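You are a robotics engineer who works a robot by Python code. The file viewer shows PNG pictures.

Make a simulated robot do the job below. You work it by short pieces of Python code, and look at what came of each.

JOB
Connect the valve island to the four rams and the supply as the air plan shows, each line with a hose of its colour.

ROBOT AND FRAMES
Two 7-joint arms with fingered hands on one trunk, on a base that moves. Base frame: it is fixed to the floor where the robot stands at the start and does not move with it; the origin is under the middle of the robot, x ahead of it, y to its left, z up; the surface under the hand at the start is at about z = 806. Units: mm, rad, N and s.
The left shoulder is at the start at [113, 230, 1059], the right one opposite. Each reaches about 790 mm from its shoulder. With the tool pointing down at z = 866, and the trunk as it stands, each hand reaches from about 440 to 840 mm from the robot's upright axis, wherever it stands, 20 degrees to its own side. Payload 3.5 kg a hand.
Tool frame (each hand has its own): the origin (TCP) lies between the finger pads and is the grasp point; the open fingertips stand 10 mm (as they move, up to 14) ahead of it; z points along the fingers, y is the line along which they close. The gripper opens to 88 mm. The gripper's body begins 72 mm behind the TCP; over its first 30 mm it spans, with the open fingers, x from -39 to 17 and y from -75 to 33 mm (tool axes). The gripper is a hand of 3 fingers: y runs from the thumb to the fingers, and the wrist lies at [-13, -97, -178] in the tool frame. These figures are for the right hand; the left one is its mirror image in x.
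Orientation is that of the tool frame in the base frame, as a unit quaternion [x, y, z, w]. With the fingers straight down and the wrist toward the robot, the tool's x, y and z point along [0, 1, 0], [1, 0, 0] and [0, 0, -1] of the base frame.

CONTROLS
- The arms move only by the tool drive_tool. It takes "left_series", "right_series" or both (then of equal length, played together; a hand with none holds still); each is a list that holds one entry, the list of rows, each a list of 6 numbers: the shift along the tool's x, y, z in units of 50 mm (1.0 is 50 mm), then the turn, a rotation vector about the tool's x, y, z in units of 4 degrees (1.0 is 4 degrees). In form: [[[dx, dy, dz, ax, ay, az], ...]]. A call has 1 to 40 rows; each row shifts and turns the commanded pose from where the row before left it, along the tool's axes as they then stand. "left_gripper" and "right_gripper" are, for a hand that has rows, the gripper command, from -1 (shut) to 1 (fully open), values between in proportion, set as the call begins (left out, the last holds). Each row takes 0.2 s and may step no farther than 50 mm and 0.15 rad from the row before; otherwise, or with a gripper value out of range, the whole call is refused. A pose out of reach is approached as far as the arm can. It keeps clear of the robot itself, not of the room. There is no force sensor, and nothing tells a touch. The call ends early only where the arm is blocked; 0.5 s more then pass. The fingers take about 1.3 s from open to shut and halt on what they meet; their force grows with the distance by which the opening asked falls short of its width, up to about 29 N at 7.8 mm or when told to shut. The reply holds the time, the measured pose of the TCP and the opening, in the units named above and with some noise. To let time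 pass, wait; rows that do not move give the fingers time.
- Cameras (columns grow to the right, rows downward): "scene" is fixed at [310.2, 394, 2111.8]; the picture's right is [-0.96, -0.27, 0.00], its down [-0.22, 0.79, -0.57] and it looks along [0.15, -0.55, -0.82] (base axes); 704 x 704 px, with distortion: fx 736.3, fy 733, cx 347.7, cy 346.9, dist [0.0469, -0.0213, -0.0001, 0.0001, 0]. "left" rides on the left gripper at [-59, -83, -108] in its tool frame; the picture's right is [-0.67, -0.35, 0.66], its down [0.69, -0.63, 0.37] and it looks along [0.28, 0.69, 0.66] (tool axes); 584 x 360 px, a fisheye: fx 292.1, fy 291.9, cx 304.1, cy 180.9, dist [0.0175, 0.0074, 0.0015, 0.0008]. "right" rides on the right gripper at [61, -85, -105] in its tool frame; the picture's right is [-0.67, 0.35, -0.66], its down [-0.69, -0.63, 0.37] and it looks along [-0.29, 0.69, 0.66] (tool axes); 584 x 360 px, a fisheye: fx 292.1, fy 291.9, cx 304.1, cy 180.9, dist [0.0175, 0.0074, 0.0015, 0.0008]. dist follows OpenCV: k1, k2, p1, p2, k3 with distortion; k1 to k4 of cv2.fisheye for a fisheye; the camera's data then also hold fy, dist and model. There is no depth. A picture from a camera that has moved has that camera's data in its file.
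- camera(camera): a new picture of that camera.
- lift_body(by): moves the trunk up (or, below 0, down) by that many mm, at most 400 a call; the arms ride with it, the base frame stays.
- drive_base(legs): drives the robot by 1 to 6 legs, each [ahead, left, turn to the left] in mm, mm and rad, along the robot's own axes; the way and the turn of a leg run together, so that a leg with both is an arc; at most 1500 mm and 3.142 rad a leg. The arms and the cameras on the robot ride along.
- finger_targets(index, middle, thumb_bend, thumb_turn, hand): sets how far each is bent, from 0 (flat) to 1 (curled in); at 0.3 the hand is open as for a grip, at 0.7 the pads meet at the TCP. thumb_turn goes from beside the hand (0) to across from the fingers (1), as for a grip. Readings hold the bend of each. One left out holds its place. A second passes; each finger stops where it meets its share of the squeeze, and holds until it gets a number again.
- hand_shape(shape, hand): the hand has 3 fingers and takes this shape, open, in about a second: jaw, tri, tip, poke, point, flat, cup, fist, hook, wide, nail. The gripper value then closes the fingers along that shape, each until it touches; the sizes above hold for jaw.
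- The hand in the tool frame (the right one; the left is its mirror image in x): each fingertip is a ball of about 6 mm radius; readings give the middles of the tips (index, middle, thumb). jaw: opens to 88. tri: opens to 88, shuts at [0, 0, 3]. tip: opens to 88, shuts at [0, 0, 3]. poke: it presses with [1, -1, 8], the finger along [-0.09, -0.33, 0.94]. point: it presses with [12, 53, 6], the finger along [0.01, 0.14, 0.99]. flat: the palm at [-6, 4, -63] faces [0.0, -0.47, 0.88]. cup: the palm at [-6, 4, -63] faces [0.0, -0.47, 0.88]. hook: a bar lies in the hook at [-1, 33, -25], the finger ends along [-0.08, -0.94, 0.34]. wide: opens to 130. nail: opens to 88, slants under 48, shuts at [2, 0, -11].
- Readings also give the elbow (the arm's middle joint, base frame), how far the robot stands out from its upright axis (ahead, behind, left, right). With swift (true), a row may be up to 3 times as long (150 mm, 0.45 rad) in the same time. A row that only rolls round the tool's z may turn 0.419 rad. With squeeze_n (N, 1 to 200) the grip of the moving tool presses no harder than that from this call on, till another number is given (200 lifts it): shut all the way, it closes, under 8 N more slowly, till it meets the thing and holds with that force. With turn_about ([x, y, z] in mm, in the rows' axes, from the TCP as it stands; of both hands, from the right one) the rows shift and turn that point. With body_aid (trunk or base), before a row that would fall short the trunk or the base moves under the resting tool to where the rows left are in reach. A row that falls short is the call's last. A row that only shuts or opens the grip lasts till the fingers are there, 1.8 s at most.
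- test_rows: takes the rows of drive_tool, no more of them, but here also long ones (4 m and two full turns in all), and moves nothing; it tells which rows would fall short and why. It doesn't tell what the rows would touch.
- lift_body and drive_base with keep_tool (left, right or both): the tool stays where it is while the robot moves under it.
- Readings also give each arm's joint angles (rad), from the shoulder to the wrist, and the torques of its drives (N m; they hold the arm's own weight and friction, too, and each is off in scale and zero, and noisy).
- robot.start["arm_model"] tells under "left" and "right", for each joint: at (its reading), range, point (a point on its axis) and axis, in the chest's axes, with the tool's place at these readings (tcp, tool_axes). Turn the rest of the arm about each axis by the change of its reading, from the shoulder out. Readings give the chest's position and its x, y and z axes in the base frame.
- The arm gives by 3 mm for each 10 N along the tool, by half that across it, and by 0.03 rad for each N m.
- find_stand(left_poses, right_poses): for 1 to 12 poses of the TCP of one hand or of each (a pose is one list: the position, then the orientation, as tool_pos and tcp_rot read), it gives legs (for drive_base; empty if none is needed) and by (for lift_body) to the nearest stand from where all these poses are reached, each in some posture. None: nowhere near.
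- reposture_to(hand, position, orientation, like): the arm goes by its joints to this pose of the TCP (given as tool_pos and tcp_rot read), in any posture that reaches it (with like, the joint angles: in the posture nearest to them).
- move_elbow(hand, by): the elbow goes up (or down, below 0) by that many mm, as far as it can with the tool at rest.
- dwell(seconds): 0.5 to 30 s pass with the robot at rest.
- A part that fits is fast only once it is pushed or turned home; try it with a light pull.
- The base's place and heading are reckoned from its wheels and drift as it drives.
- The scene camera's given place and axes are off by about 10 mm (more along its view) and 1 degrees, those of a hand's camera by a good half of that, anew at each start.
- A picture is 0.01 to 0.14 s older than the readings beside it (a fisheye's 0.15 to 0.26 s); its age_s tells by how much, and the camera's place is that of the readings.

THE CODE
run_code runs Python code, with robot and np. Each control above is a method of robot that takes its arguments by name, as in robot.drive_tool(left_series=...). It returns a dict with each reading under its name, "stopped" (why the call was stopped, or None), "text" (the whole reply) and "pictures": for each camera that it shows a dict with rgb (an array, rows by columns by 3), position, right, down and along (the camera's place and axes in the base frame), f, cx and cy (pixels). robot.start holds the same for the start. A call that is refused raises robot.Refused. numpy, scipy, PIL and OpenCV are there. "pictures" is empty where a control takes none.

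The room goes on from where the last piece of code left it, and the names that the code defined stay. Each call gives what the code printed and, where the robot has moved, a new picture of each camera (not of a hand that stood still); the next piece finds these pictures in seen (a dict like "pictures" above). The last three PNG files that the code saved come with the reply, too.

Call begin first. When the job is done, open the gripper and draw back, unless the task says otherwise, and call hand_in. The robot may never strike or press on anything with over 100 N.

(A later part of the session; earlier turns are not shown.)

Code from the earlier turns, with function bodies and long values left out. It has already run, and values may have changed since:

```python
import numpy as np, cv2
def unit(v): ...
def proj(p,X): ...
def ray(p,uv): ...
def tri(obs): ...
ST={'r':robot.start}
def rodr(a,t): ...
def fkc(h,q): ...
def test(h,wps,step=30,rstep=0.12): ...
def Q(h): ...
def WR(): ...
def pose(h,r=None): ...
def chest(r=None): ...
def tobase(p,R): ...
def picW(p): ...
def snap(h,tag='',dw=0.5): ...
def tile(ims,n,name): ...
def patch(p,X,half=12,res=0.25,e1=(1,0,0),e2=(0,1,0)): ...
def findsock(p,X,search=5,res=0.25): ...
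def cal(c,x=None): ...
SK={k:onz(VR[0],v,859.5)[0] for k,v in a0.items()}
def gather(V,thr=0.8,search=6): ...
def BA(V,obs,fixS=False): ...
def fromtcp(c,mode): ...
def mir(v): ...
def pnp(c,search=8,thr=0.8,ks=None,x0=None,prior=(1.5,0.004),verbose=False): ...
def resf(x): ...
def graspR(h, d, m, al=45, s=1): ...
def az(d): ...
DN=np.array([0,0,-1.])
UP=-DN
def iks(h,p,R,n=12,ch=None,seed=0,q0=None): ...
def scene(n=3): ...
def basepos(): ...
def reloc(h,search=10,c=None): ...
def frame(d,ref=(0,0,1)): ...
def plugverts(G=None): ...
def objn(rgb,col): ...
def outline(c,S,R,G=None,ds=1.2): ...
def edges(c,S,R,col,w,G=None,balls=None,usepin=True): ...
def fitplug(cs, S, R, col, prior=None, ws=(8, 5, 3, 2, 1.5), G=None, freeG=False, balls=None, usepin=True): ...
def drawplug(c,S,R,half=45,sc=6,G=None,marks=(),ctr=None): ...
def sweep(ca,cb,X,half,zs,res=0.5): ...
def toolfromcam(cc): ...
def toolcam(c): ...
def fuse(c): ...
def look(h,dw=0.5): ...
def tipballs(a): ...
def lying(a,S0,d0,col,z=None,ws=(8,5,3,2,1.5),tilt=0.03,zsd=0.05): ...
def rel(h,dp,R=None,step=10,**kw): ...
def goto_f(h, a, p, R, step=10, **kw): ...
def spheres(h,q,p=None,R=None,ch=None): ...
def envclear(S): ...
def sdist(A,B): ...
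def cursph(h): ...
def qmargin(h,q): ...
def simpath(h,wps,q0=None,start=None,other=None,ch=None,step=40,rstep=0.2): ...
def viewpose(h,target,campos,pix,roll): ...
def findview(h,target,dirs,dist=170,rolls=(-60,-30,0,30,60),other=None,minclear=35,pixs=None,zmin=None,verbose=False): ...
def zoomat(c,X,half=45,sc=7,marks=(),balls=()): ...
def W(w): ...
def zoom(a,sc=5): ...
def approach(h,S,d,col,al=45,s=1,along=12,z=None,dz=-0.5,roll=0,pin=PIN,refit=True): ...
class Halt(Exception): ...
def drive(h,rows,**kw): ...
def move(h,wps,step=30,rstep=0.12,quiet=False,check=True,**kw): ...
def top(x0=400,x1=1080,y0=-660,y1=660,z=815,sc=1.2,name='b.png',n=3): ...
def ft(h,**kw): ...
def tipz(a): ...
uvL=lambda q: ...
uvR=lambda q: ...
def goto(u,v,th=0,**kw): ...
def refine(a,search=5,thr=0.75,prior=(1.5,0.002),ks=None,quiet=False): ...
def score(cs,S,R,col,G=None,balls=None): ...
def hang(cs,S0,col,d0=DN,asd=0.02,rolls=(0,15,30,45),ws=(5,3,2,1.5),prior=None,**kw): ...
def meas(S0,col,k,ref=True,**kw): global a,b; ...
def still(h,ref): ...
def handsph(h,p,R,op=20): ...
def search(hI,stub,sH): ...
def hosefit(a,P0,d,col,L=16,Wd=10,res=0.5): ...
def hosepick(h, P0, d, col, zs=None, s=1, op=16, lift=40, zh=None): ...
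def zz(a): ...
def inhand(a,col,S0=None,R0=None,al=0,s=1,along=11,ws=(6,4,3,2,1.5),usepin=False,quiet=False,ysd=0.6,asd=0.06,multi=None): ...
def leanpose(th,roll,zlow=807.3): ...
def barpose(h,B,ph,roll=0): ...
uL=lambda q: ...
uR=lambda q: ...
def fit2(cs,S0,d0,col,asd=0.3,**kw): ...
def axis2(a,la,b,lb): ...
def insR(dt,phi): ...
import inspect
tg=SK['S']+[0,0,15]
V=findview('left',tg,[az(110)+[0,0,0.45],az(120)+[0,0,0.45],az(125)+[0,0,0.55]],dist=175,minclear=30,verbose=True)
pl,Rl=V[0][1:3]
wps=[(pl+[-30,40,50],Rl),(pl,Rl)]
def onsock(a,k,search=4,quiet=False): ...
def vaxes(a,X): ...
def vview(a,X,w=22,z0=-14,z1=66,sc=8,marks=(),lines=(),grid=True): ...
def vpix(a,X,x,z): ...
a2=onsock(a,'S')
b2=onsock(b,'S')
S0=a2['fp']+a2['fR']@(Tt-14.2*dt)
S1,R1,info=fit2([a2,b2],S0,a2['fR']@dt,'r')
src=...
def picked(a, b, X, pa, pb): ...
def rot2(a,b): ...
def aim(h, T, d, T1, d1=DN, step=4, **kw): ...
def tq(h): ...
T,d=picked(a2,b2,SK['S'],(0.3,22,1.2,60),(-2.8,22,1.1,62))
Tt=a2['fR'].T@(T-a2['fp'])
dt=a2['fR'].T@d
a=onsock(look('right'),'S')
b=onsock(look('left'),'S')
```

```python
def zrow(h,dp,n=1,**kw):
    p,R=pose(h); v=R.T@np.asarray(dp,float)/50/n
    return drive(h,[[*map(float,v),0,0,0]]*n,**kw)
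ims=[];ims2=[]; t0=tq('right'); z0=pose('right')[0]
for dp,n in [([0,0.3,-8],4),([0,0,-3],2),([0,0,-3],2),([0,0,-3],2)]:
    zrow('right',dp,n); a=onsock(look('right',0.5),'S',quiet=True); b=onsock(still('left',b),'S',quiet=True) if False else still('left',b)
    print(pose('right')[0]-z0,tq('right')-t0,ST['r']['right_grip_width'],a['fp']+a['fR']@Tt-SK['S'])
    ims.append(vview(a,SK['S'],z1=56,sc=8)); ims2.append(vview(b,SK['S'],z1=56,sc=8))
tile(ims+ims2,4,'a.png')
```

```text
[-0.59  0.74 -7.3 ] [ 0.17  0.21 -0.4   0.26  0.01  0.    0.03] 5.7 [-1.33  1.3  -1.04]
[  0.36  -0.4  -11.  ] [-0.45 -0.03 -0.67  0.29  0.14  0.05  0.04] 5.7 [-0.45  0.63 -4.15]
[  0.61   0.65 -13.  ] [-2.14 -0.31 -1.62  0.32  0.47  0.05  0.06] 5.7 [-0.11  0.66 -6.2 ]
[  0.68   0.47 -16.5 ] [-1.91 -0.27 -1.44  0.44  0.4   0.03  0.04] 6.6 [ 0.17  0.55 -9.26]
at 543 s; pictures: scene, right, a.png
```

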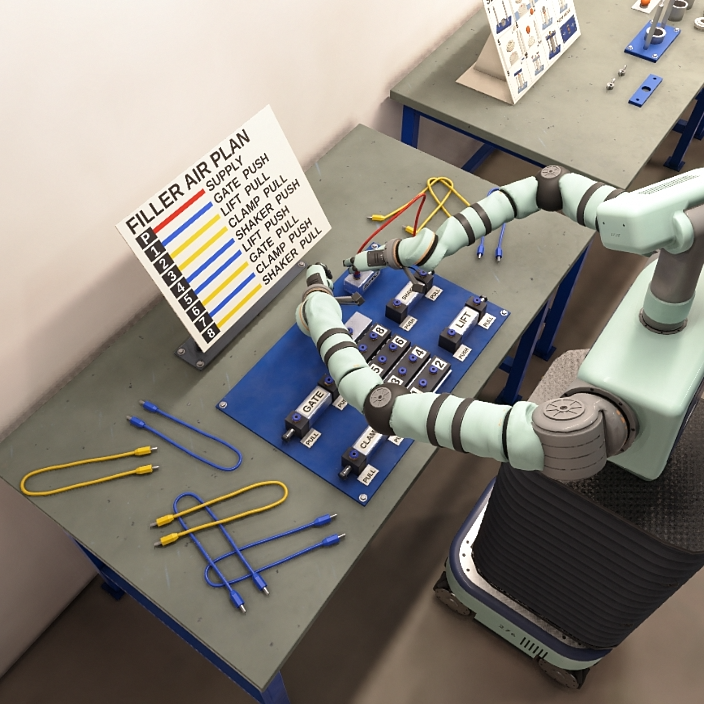

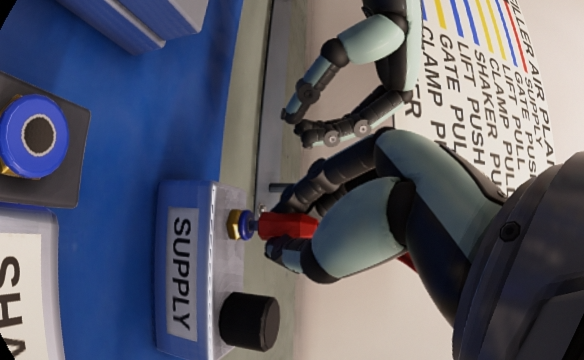

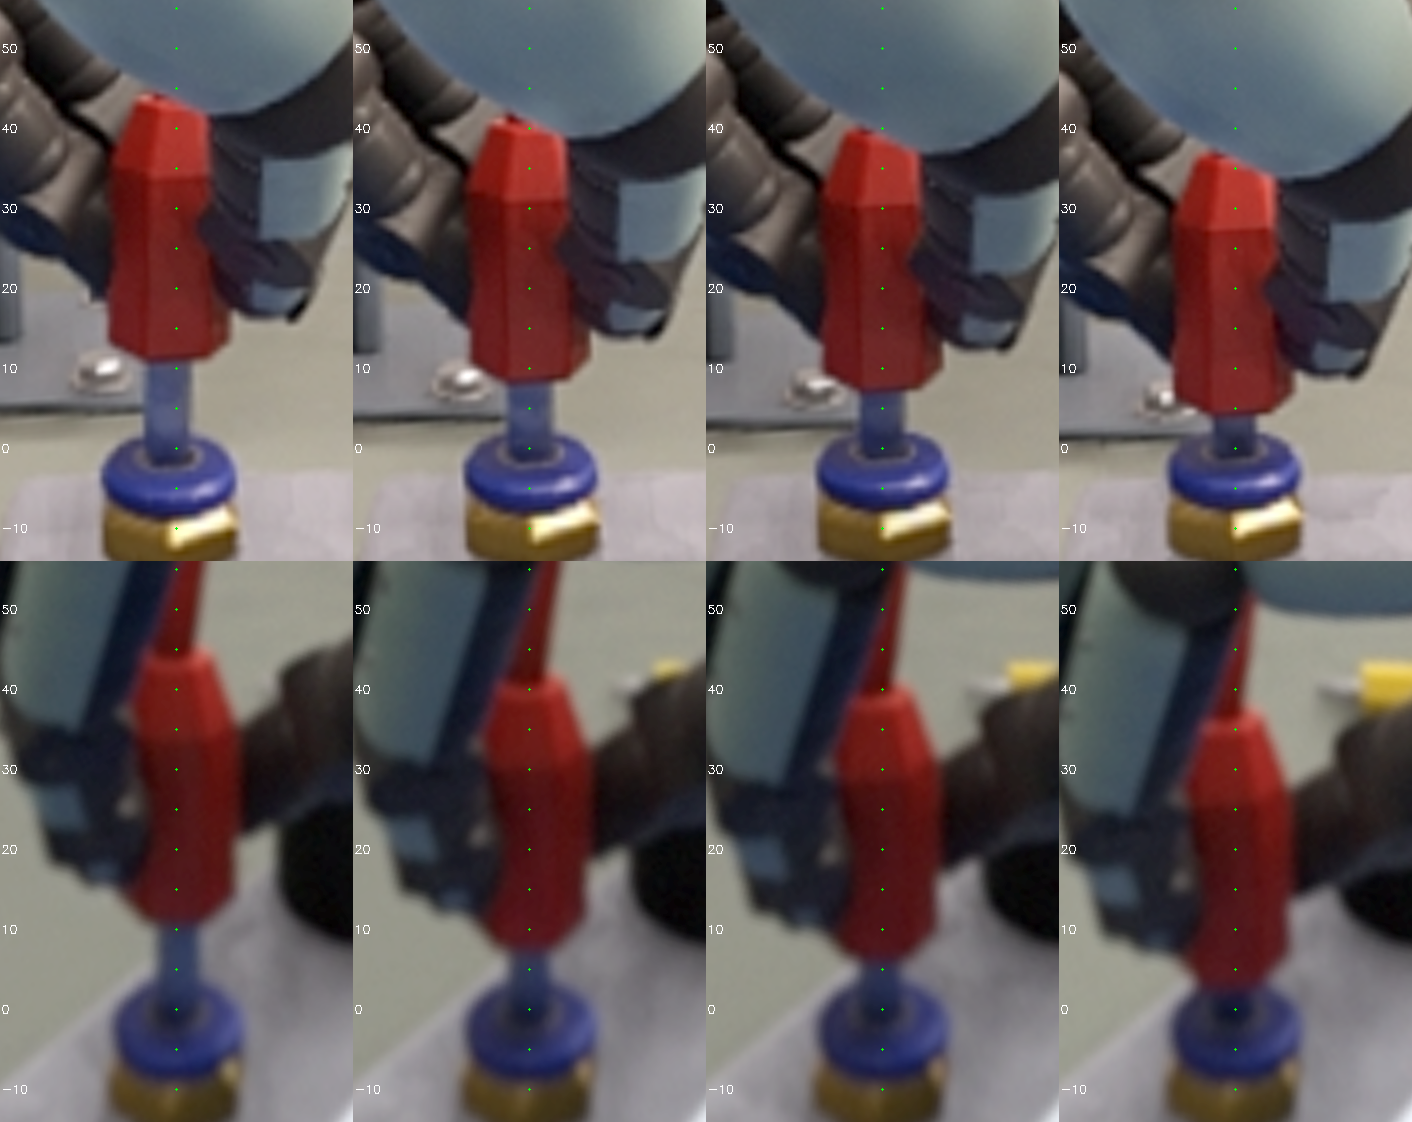

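```python
ims=[];ims2=[]
print(a['position'])
for dp,n in [([0,0,-2.5],2),([0,0,-2.5],2),([0,0,-2],2),([0,0,-1.5],2)]:
    zrow('right',dp,n); a=onsock(look('right',0.5),'S',quiet=True); b=still('left',b)
    print(pose('right')[0]-z0,tq('right')-t0,ST['r']['right_grip_width'],a['fp']+a['fR']@Tt-SK['S'])
    ims.append(vview(a,SK['S'],z1=56,sc=8)); ims2.append(vview(b,SK['S'],z1=56,sc=8))
tile(ims+ims2,4,'a.png')
```

```text
[ 636.32 -147.24  919.95]
[  0.89   0.76 -17.6 ] [-3.58 -0.76 -2.61  0.14  0.73  0.12  0.08] 6.7 [  0.26   1.03 -10.81]
[  0.36   0.45 -20.3 ] [-4.68 -1.12 -3.47  0.4   0.99  0.23  0.09] 6.7 [ -1.33   0.96 -13.17]
[  0.75   0.28 -20.2 ] [-5.15 -1.   -3.46  0.2   1.03  0.15  0.11] 6.6 [  0.14   0.53 -13.66]
[ -0.19  -0.07 -22.6 ] [-5.15 -0.88 -3.52  0.06  1.02  0.12  0.07] 6.5 [ -0.22   0.01 -16.25]
at 548 s; pictures: scene, right, a.png
```

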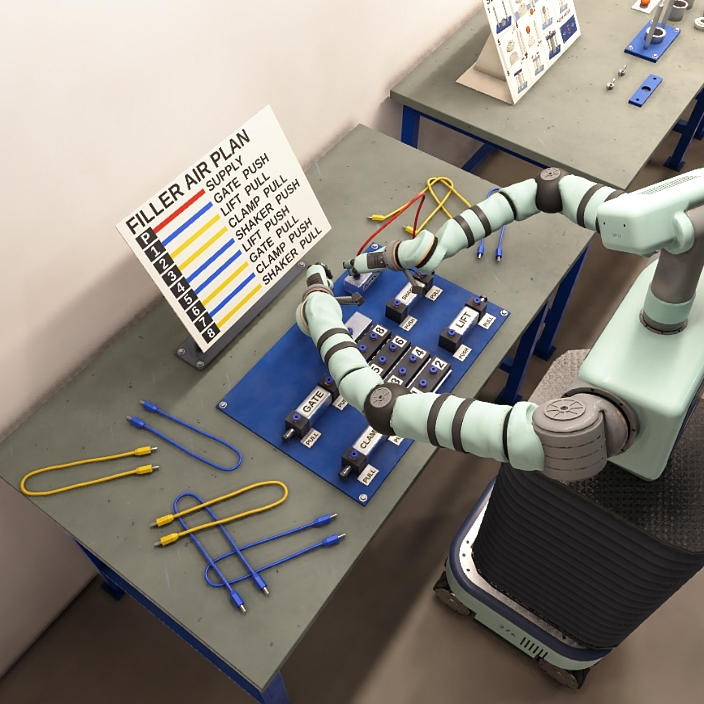

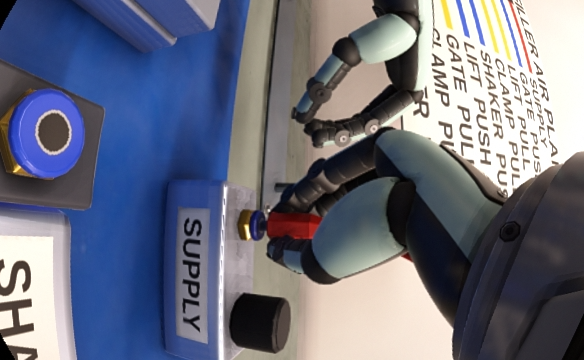

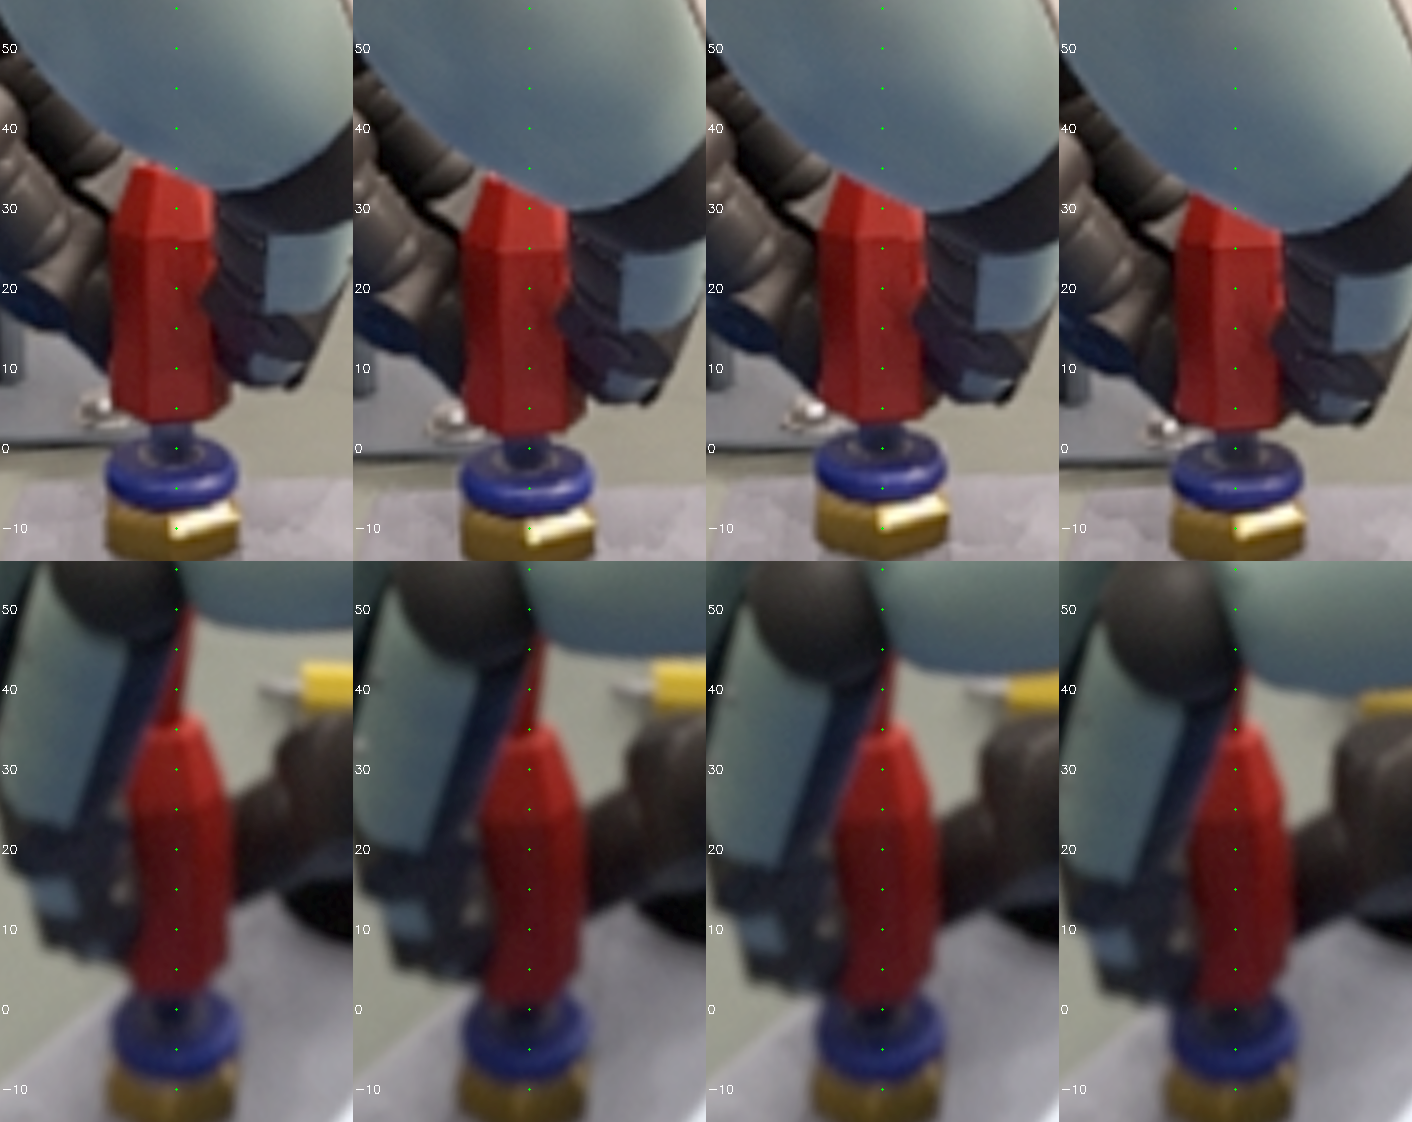

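```python
ims=[];ims2=[]
def both(k,tag=''):
    global a,b
    a=onsock(look('right',0.5),k,quiet=True); b=still('left',b)
    print(tag,pose('right')[0]-z0,tq('right')-t0,ST['r']['right_grip_width'],a['tips'].ravel())
    ims.append(vview(a,SK[k],z1=56,sc=8)); ims2.append(vview(b,SK[k],z1=56,sc=8))
zrow('right',[0,0,3],2); both('S','unload')
drive('right',[[0]*6]*2,grip=W(22)); both('S','open')
zrow('right',[0,0,11],3); both('S','up')
tile(ims+ims2,3,'a.png')
print((a['fR']@a['tips'].T).T+a['fp']-SK['S'])
```

```text
unload [  0.41   0.9  -20.  ] [-1.8  -0.12 -1.31  0.1   0.3  -0.07  0.03] 6.5 [ 8.2  7.5  2.8 -7.8  5.9  1.9 -0.1 -9.5  1.7]
open [  1.64  -1.84 -22.2 ] [-0.16 -0.1  -0.47  0.45  0.02  0.    0.04] 20.3 [  6.8  16.9   4.4  -6.6  16.9   2.8  -0.5 -17.2   3.2]
up [  1.86  -0.7  -10.  ] [-0.03 -0.46 -0.39  0.28  0.01  0.    0.01] 20.3 [  6.8  16.9   4.4  -6.6  16.9   2.8  -0.5 -17.2   3.2]
[[ 13.64  10.15  21.37]
 [ 19.66   2.4   30.64]
 [ -5.91 -18.75  20.67]]
at 553 s; pictures: scene, right, a.png
```

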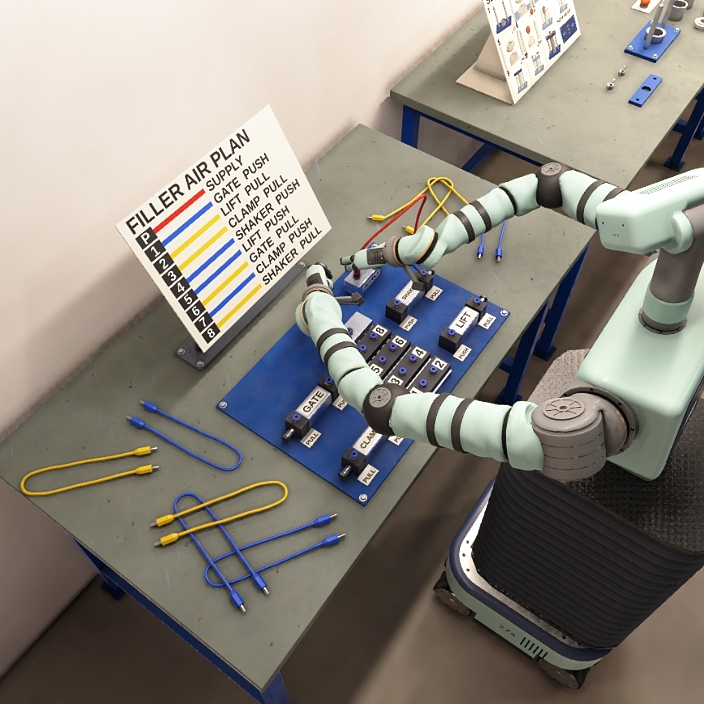

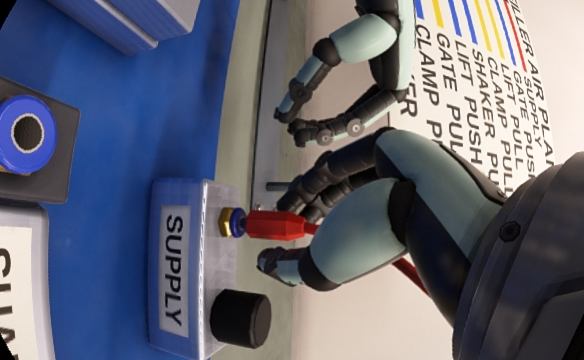

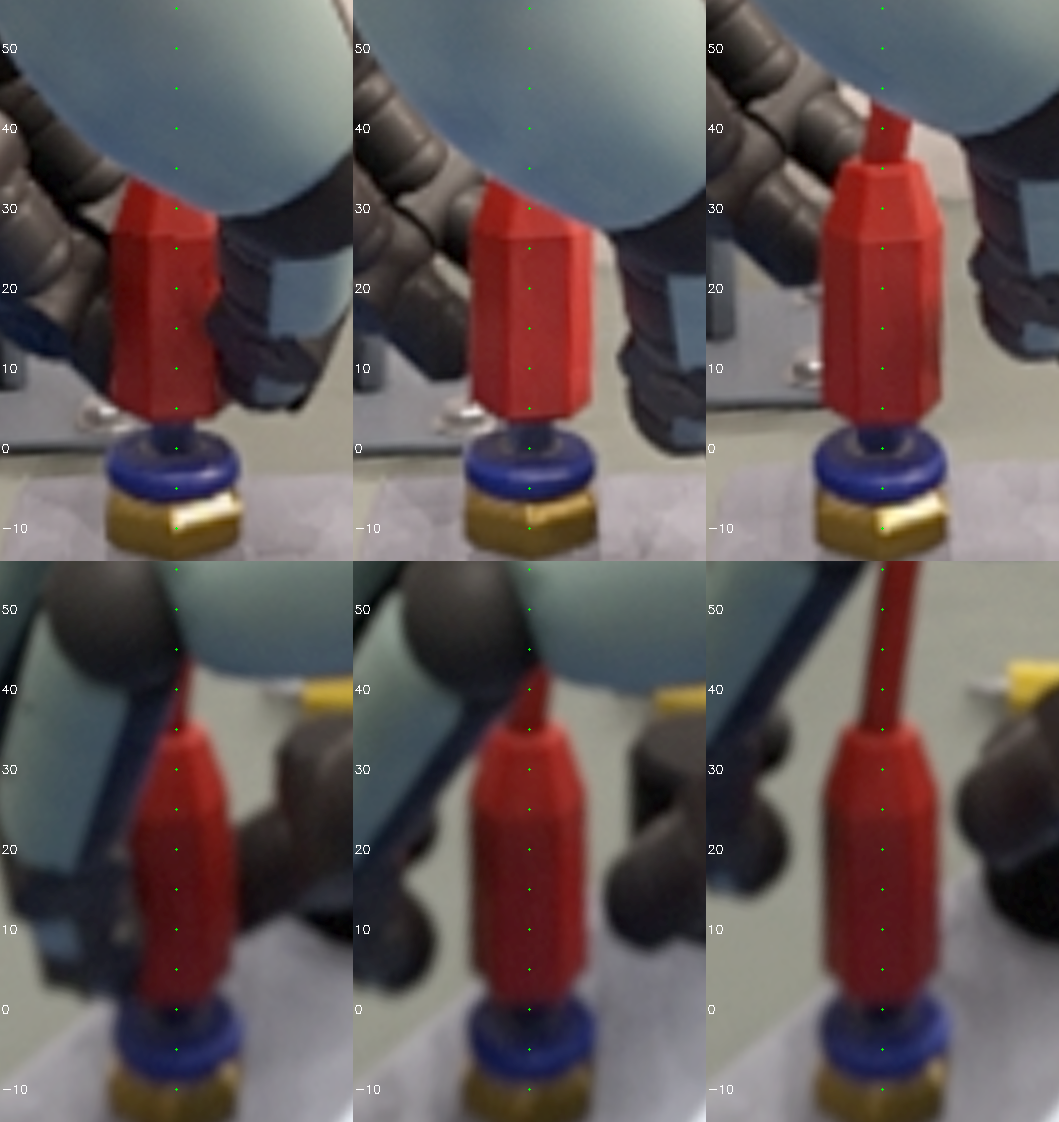

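```python
ims=[];ims2=[]
P3=(a['fR']@a['tips'].T).T+a['fp']-SK['S']; mid=0.5*(P3[0]+P3[2])
zrow('right',np.array([0.7,-0.7,26])-mid,3)
drive('right',[[0]*6],grip=-1,squeeze_n=25); both('S','shut'); t0=tq('right'); z0=pose('right')[0]
for i in range(4):
    zrow('right',[0,0,-2.5],2); both('S','push')
tile(ims+ims2,5,'a.png')
```

```text
shut [-1.34  3.34 -6.  ] [ 0.75  0.75 -0.2   0.18 -0.06 -0.12 -0.03] 4.3 [  5.6   8.    4.2  -7.    4.8   1.7   0.  -11.2   2.9]
push [-2.58  0.64 -0.3 ] [-3.63 -0.69 -2.34 -0.55  0.56  0.09 -0.03] 0.1 [ 9.2  8.7  5.1 -8.2 -2.5 -0.2 -0.1 -8.3  1.6]
push [-2.58  0.64 -0.6 ] [-6.27 -1.04 -3.82 -0.86  0.94  0.05  0.02] 0.1 [ 9.2  8.7  5.1 -8.2 -2.5 -0.2 -0.1 -8.3  1.6]
push [-2.49  0.68 -1.6 ] [-8.92 -2.18 -5.4  -0.66  1.51  0.36  0.09] 0.1 [ 9.2  8.7  5.1 -8.2 -2.5 -0.2 -0.1 -8.3  1.6]
push [-2.43  0.81 -1.9 ] [-11.24  -3.12  -6.86  -0.55   2.02   0.62   0.12] 0.1 [ 9.2  8.7  5.1 -8.2 -2.5 -0.2 -0.1 -8.3  1.6]
at 562 s; pictures: scene, right, a.png
```

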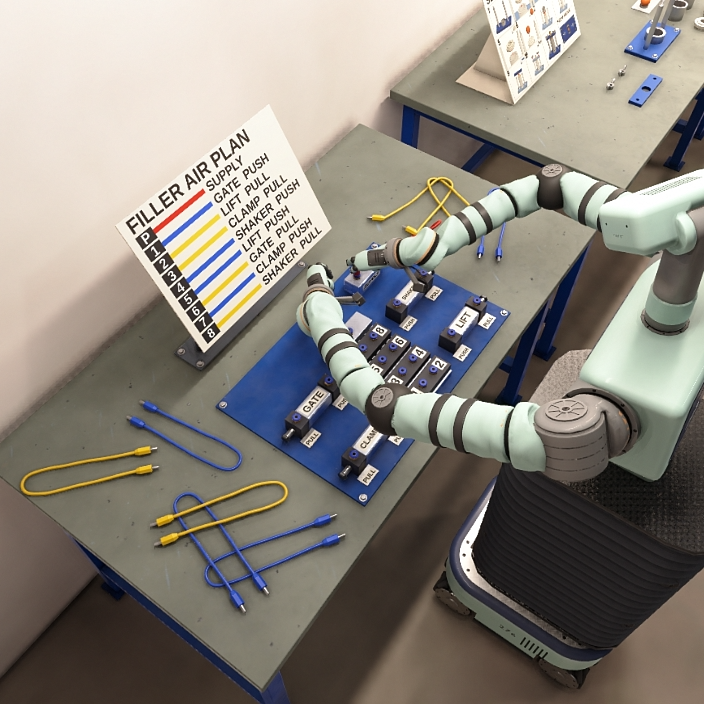

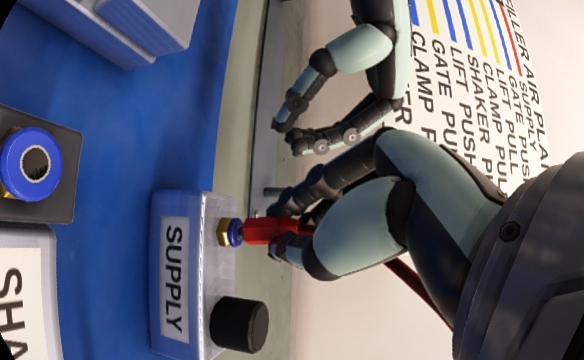

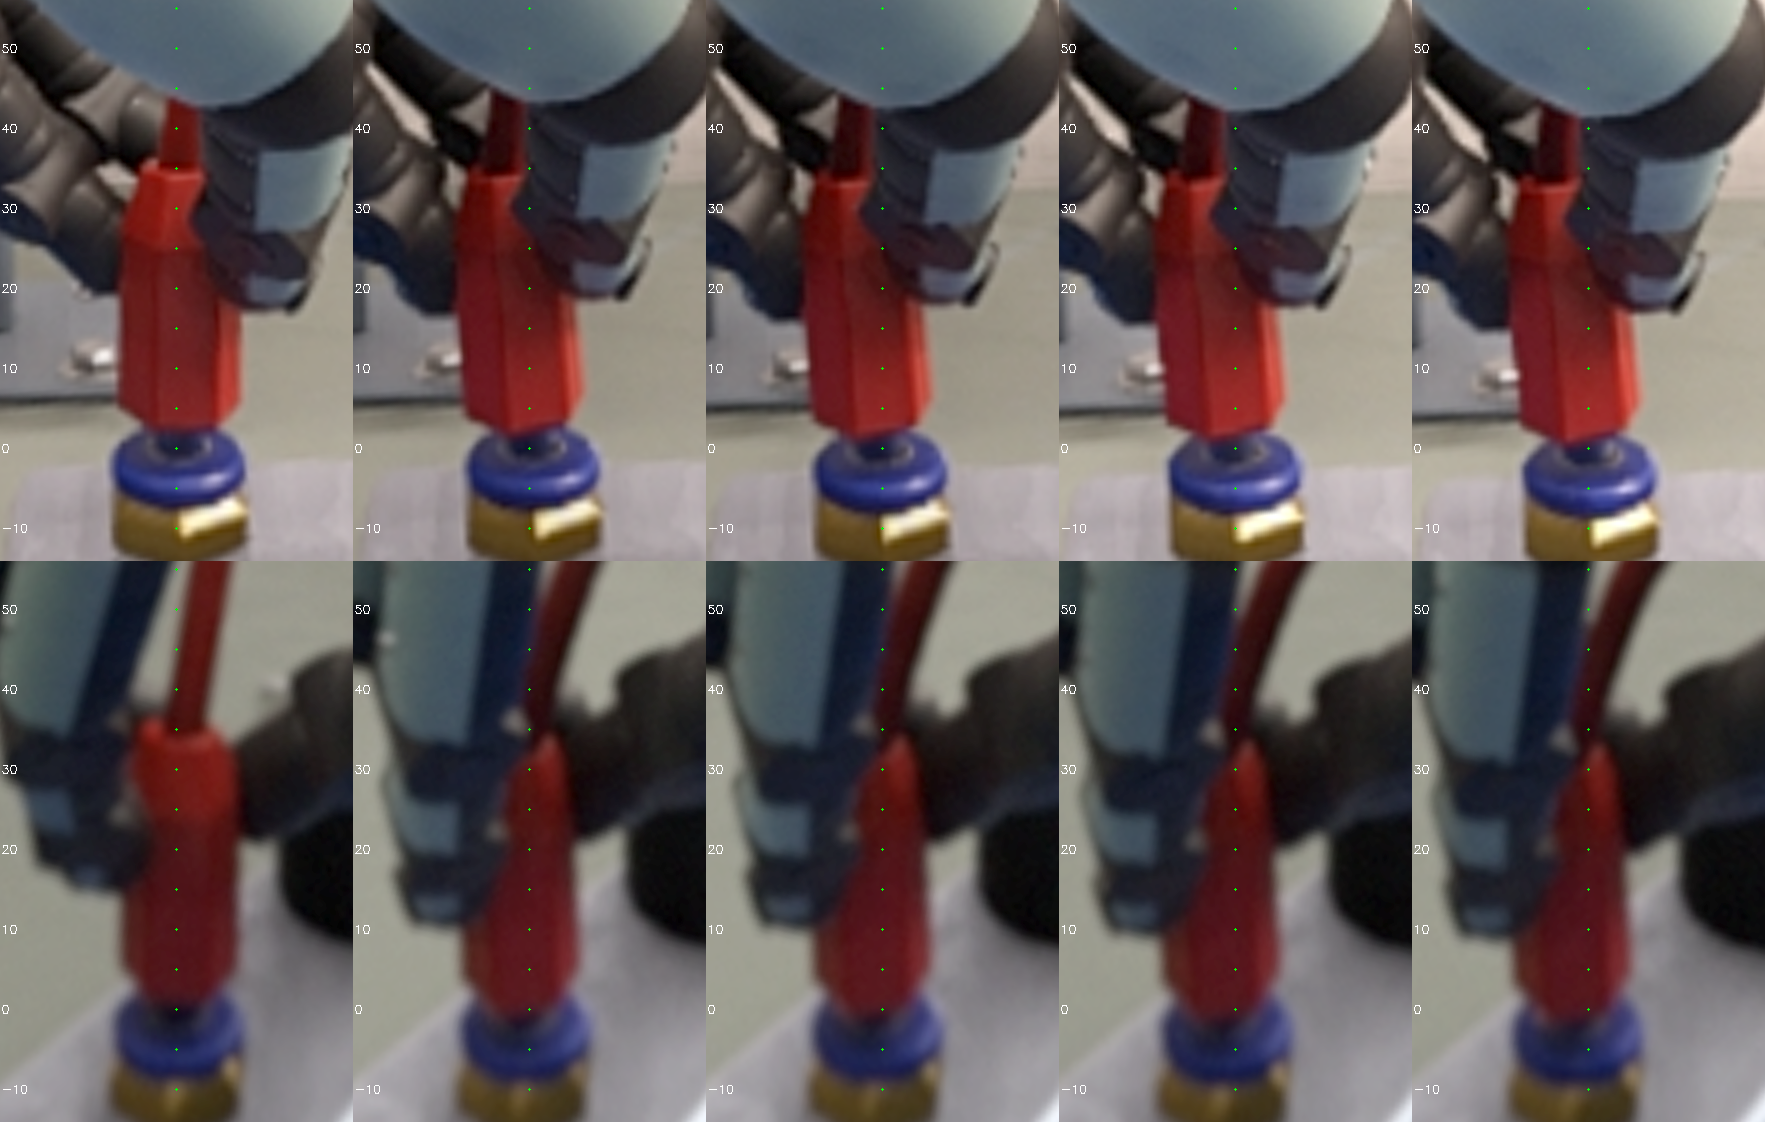

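```python
src='''
def force(h,t0,pt=None):
    # force that the room puts on the hand (N), from the change of the joint torques
    p,R,pts,axs=fkc(h,Q(h)); cp,cR=chest(); pts=pts@cR.T+cp; axs=axs@cR.T
    X=pose(h)[0] if pt is None else np.asarray(pt,float)
    J=np.cross(axs,X-pts)/1000.; w=np.array([1,1,1.3,1.3,3,3,3.])
    return -np.linalg.lstsq(J*w[:,None],(tq(h)-t0)*w,rcond=None)[0]
'''
open('lib18.py','w').write(src); exec(src)
print(force('right',t0))
ims=[];ims2=[]
zrow('right',[0,-2.5,0],2); both('S','side'); print(force('right',t0))
for i in range(3):
    zrow('right',[0,0,-2.5],2); both('S','push'); print(force('right',t0))
tile(ims+ims2,4,'a.png')
```

```text
[-2.9  -1.86 19.91]
side [-2.28  0.12 -2.  ] [-11.62  -1.16  -7.18  -1.58   1.86  -0.03   0.04] 0.1 [ 9.2  8.7  5.1 -8.2 -2.5 -0.2 -0.1 -8.3  1.6]
[-2.63  1.45 19.42]
push [-1.53  0.39 -2.  ] [-13.83  -1.64  -8.38  -1.53   2.31   0.07   0.01] 0.1 [ 9.2  8.7  5.1 -8.2 -2.5 -0.2 -0.1 -8.3  1.6]
[-2.    1.47 22.62]
push [-0.51  0.24 -6.1 ] [-10.99  -1.57  -6.77  -1.37   1.76   0.06   0.  ] 0.1 [10.   9.9  5.4 -8.2 -2.5 -0.2 -0.1 -8.3  1.6]
[-2.77  0.63 18.66]
push [-0.61  0.2  -6.5 ] [-13.48  -2.23  -8.53  -1.18   2.31   0.27   0.05] 0.1 [10.   9.9  5.4 -8.2 -2.5 -0.2 -0.8 -6.9  2.4]
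[-2.07  0.32 22.77]
at 567 s; pictures: scene, right, a.png
```

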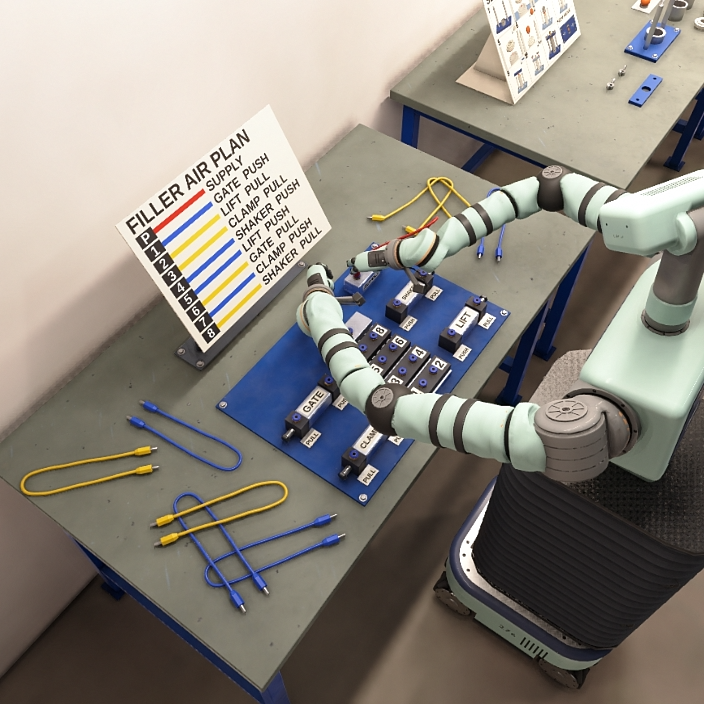

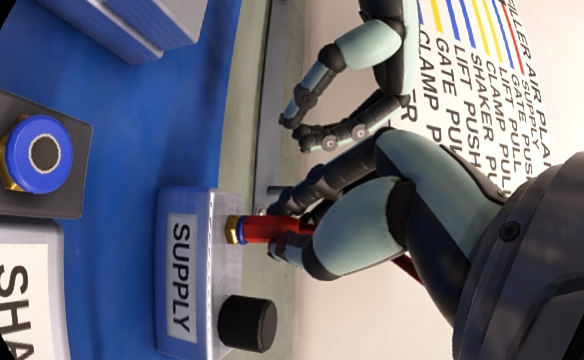

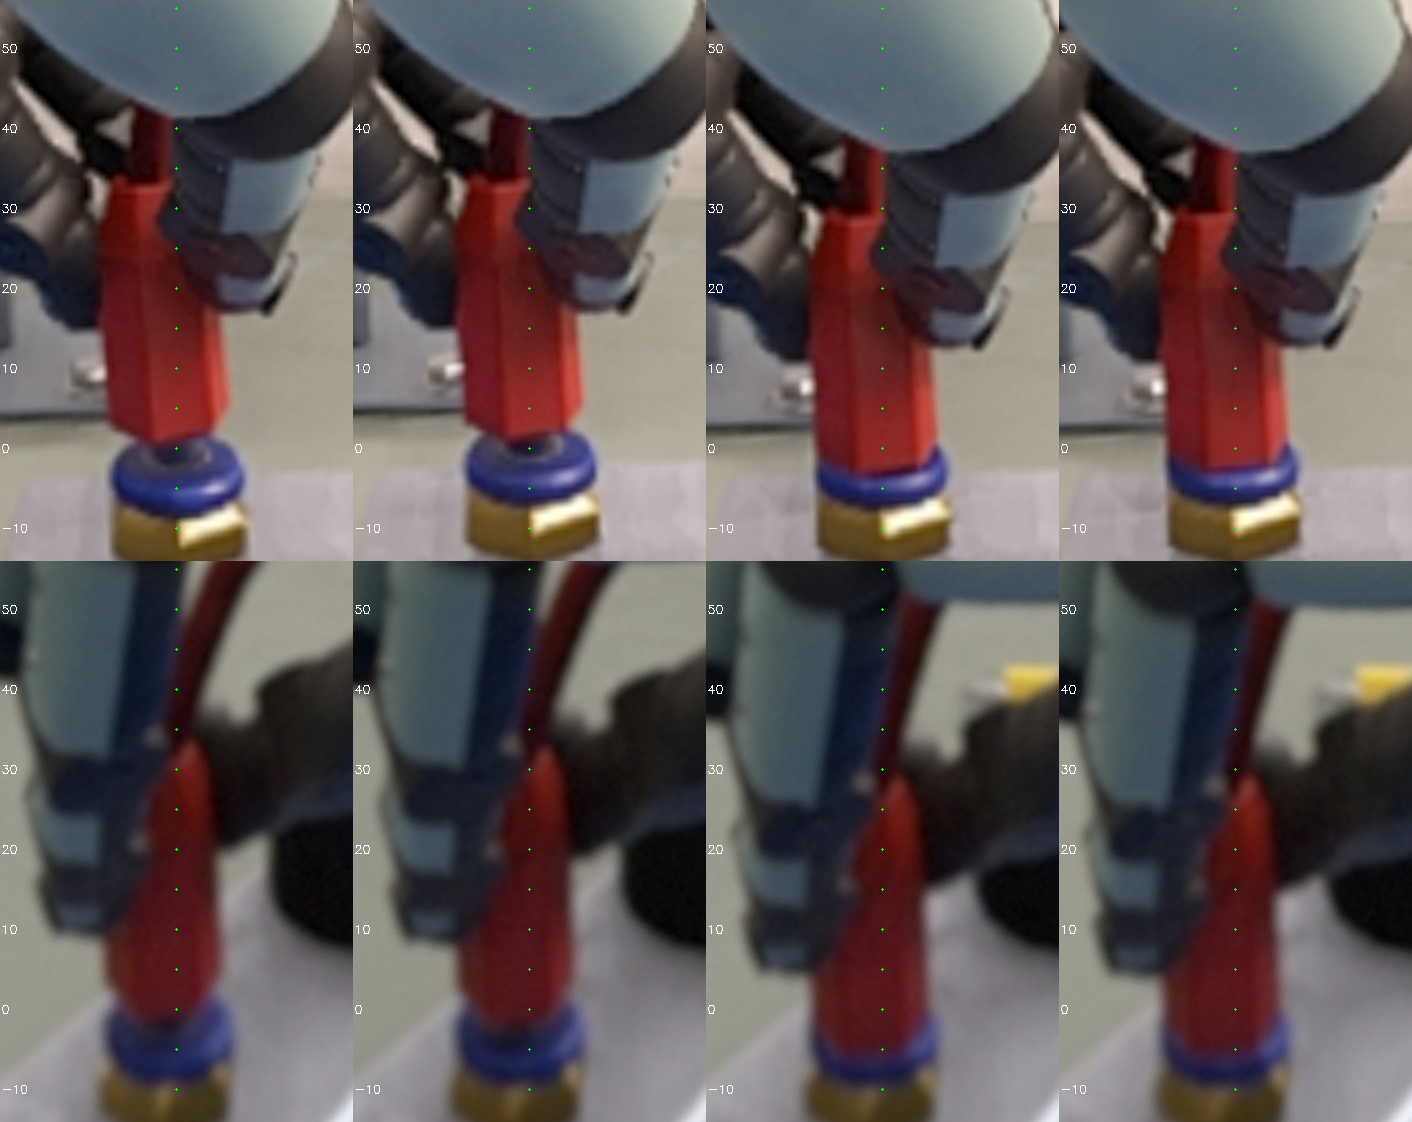

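```python
ims=[];ims2=[]
zrow('right',[0.5,-1,-2],2); both('S','push'); print(force('right',t0))
zrow('right',[0,0,15],5); both('S','unload'); print(force('right',t0))
zrow('right',[0,0,4],2); both('S','pull'); print(force('right',t0))
zrow('right',[0,0,-3],2)
drive('right',[[0]*6]*2,grip=W(30)); both('S','open'); print(force('right',t0))
tile(ims+ims2,4,'a.png')
```

```text
push [-1.31  0.37 -8.  ] [-16.24  -2.55 -10.17  -1.6    2.82   0.31   0.06] 0.1 [10.   9.9  5.4 -8.5 -3.7  0.5 -0.8 -6.9  2.4]
[-2.67  0.57 27.46]
unload [-0.57 -1.06 -6.3 ] [ 0.57  2.3   0.93 -1.63 -0.79 -0.82 -0.2 ] 0.1 [ 9.3 10.4  4.9 -8.  -2.7 -1.   0.5 -6.7  2. ]
[-3.33  2.74 -1.54]
pull [ 0.04 -2.12 -5.9 ] [ 4.34  2.31  3.43 -1.22 -1.39 -0.85 -0.2 ] 0.1 [11.3  9.8  5.5 -8.  -2.7 -1.  -0.1 -6.7  1.1]
[-2.93  1.9  -7.73]
open [ 1.76 -3.61 -5.2 ] [-0.74 -0.44 -0.07  0.2   0.09  0.11  0.09] 30.8 [  6.8  20.8   2.8  -7.4  21.2   2.8  -0.2 -21.2   3.4]
[-0.01 -0.54  0.93]
at 574 s; pictures: scene, right, a.png
```

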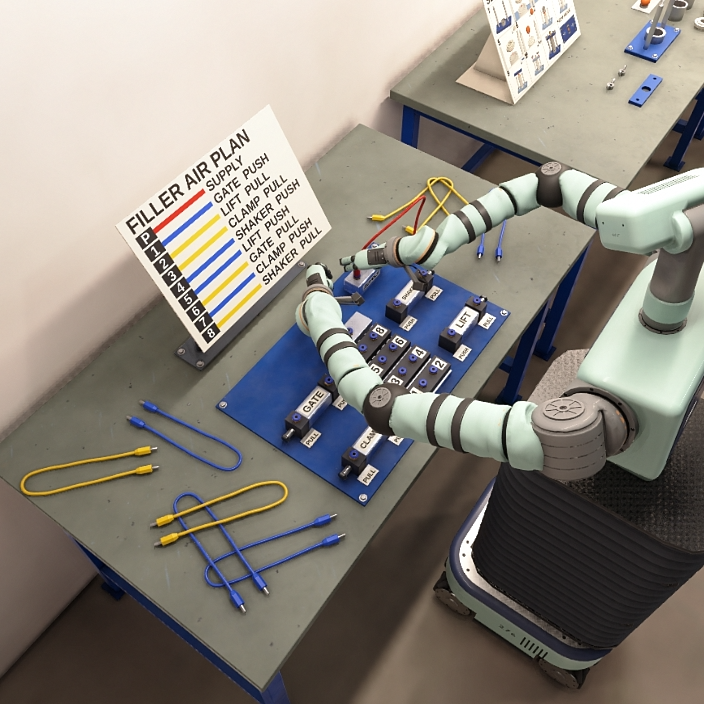

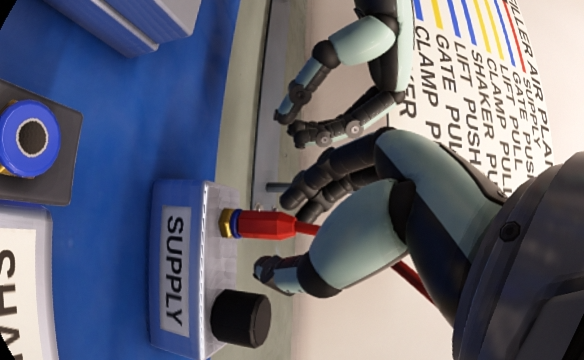

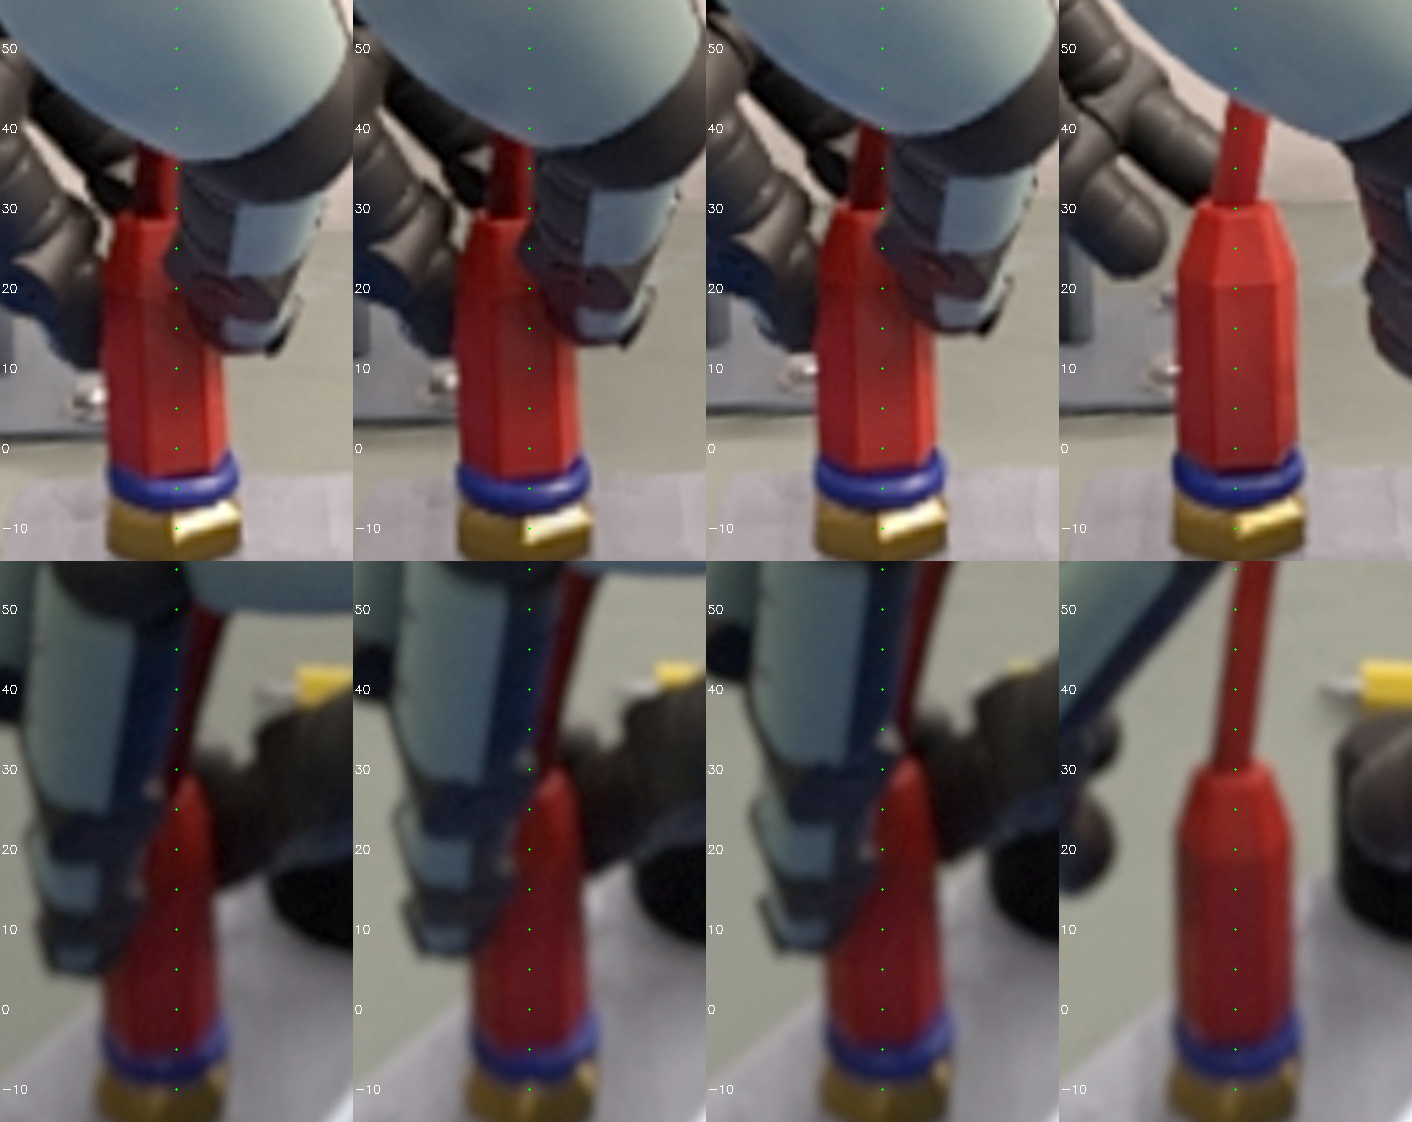

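```python
DONE={'S':'r'}
p,R=pose('right'); print(R)
move('right',[(p+[-8,12,25],R)],step=10,grip=W(44))
pl,Rl=pose('left'); move('left',[(pl+[-50,60,70],Rl)],step=30)
p,R=pose('right')
move('right',[(p+[-55,40,45],R)],step=15)
a=look('right'); b=look('left')
top()
```

```text
[[-0.51  0.66  0.54]
 [ 0.62  0.73 -0.31]
 [-0.6   0.18 -0.78]]
right at [ 777.14 -144.94  907.  ] err [-1.25  0.04 -0.4 ] rot 0.0 w 42.6 margin 0.99
left at [763.   -24.35 947.3 ] err [-1.21  1.44  0.9 ] rot 0.1 w 5.6 margin 0.91
right at [ 722.76 -104.61  952.6 ] err [-0.11 -0.58 -1.4 ] rot 0.0 w 42.6 margin 0.77
at 579 s; pictures: scene, right, left, b.png
```

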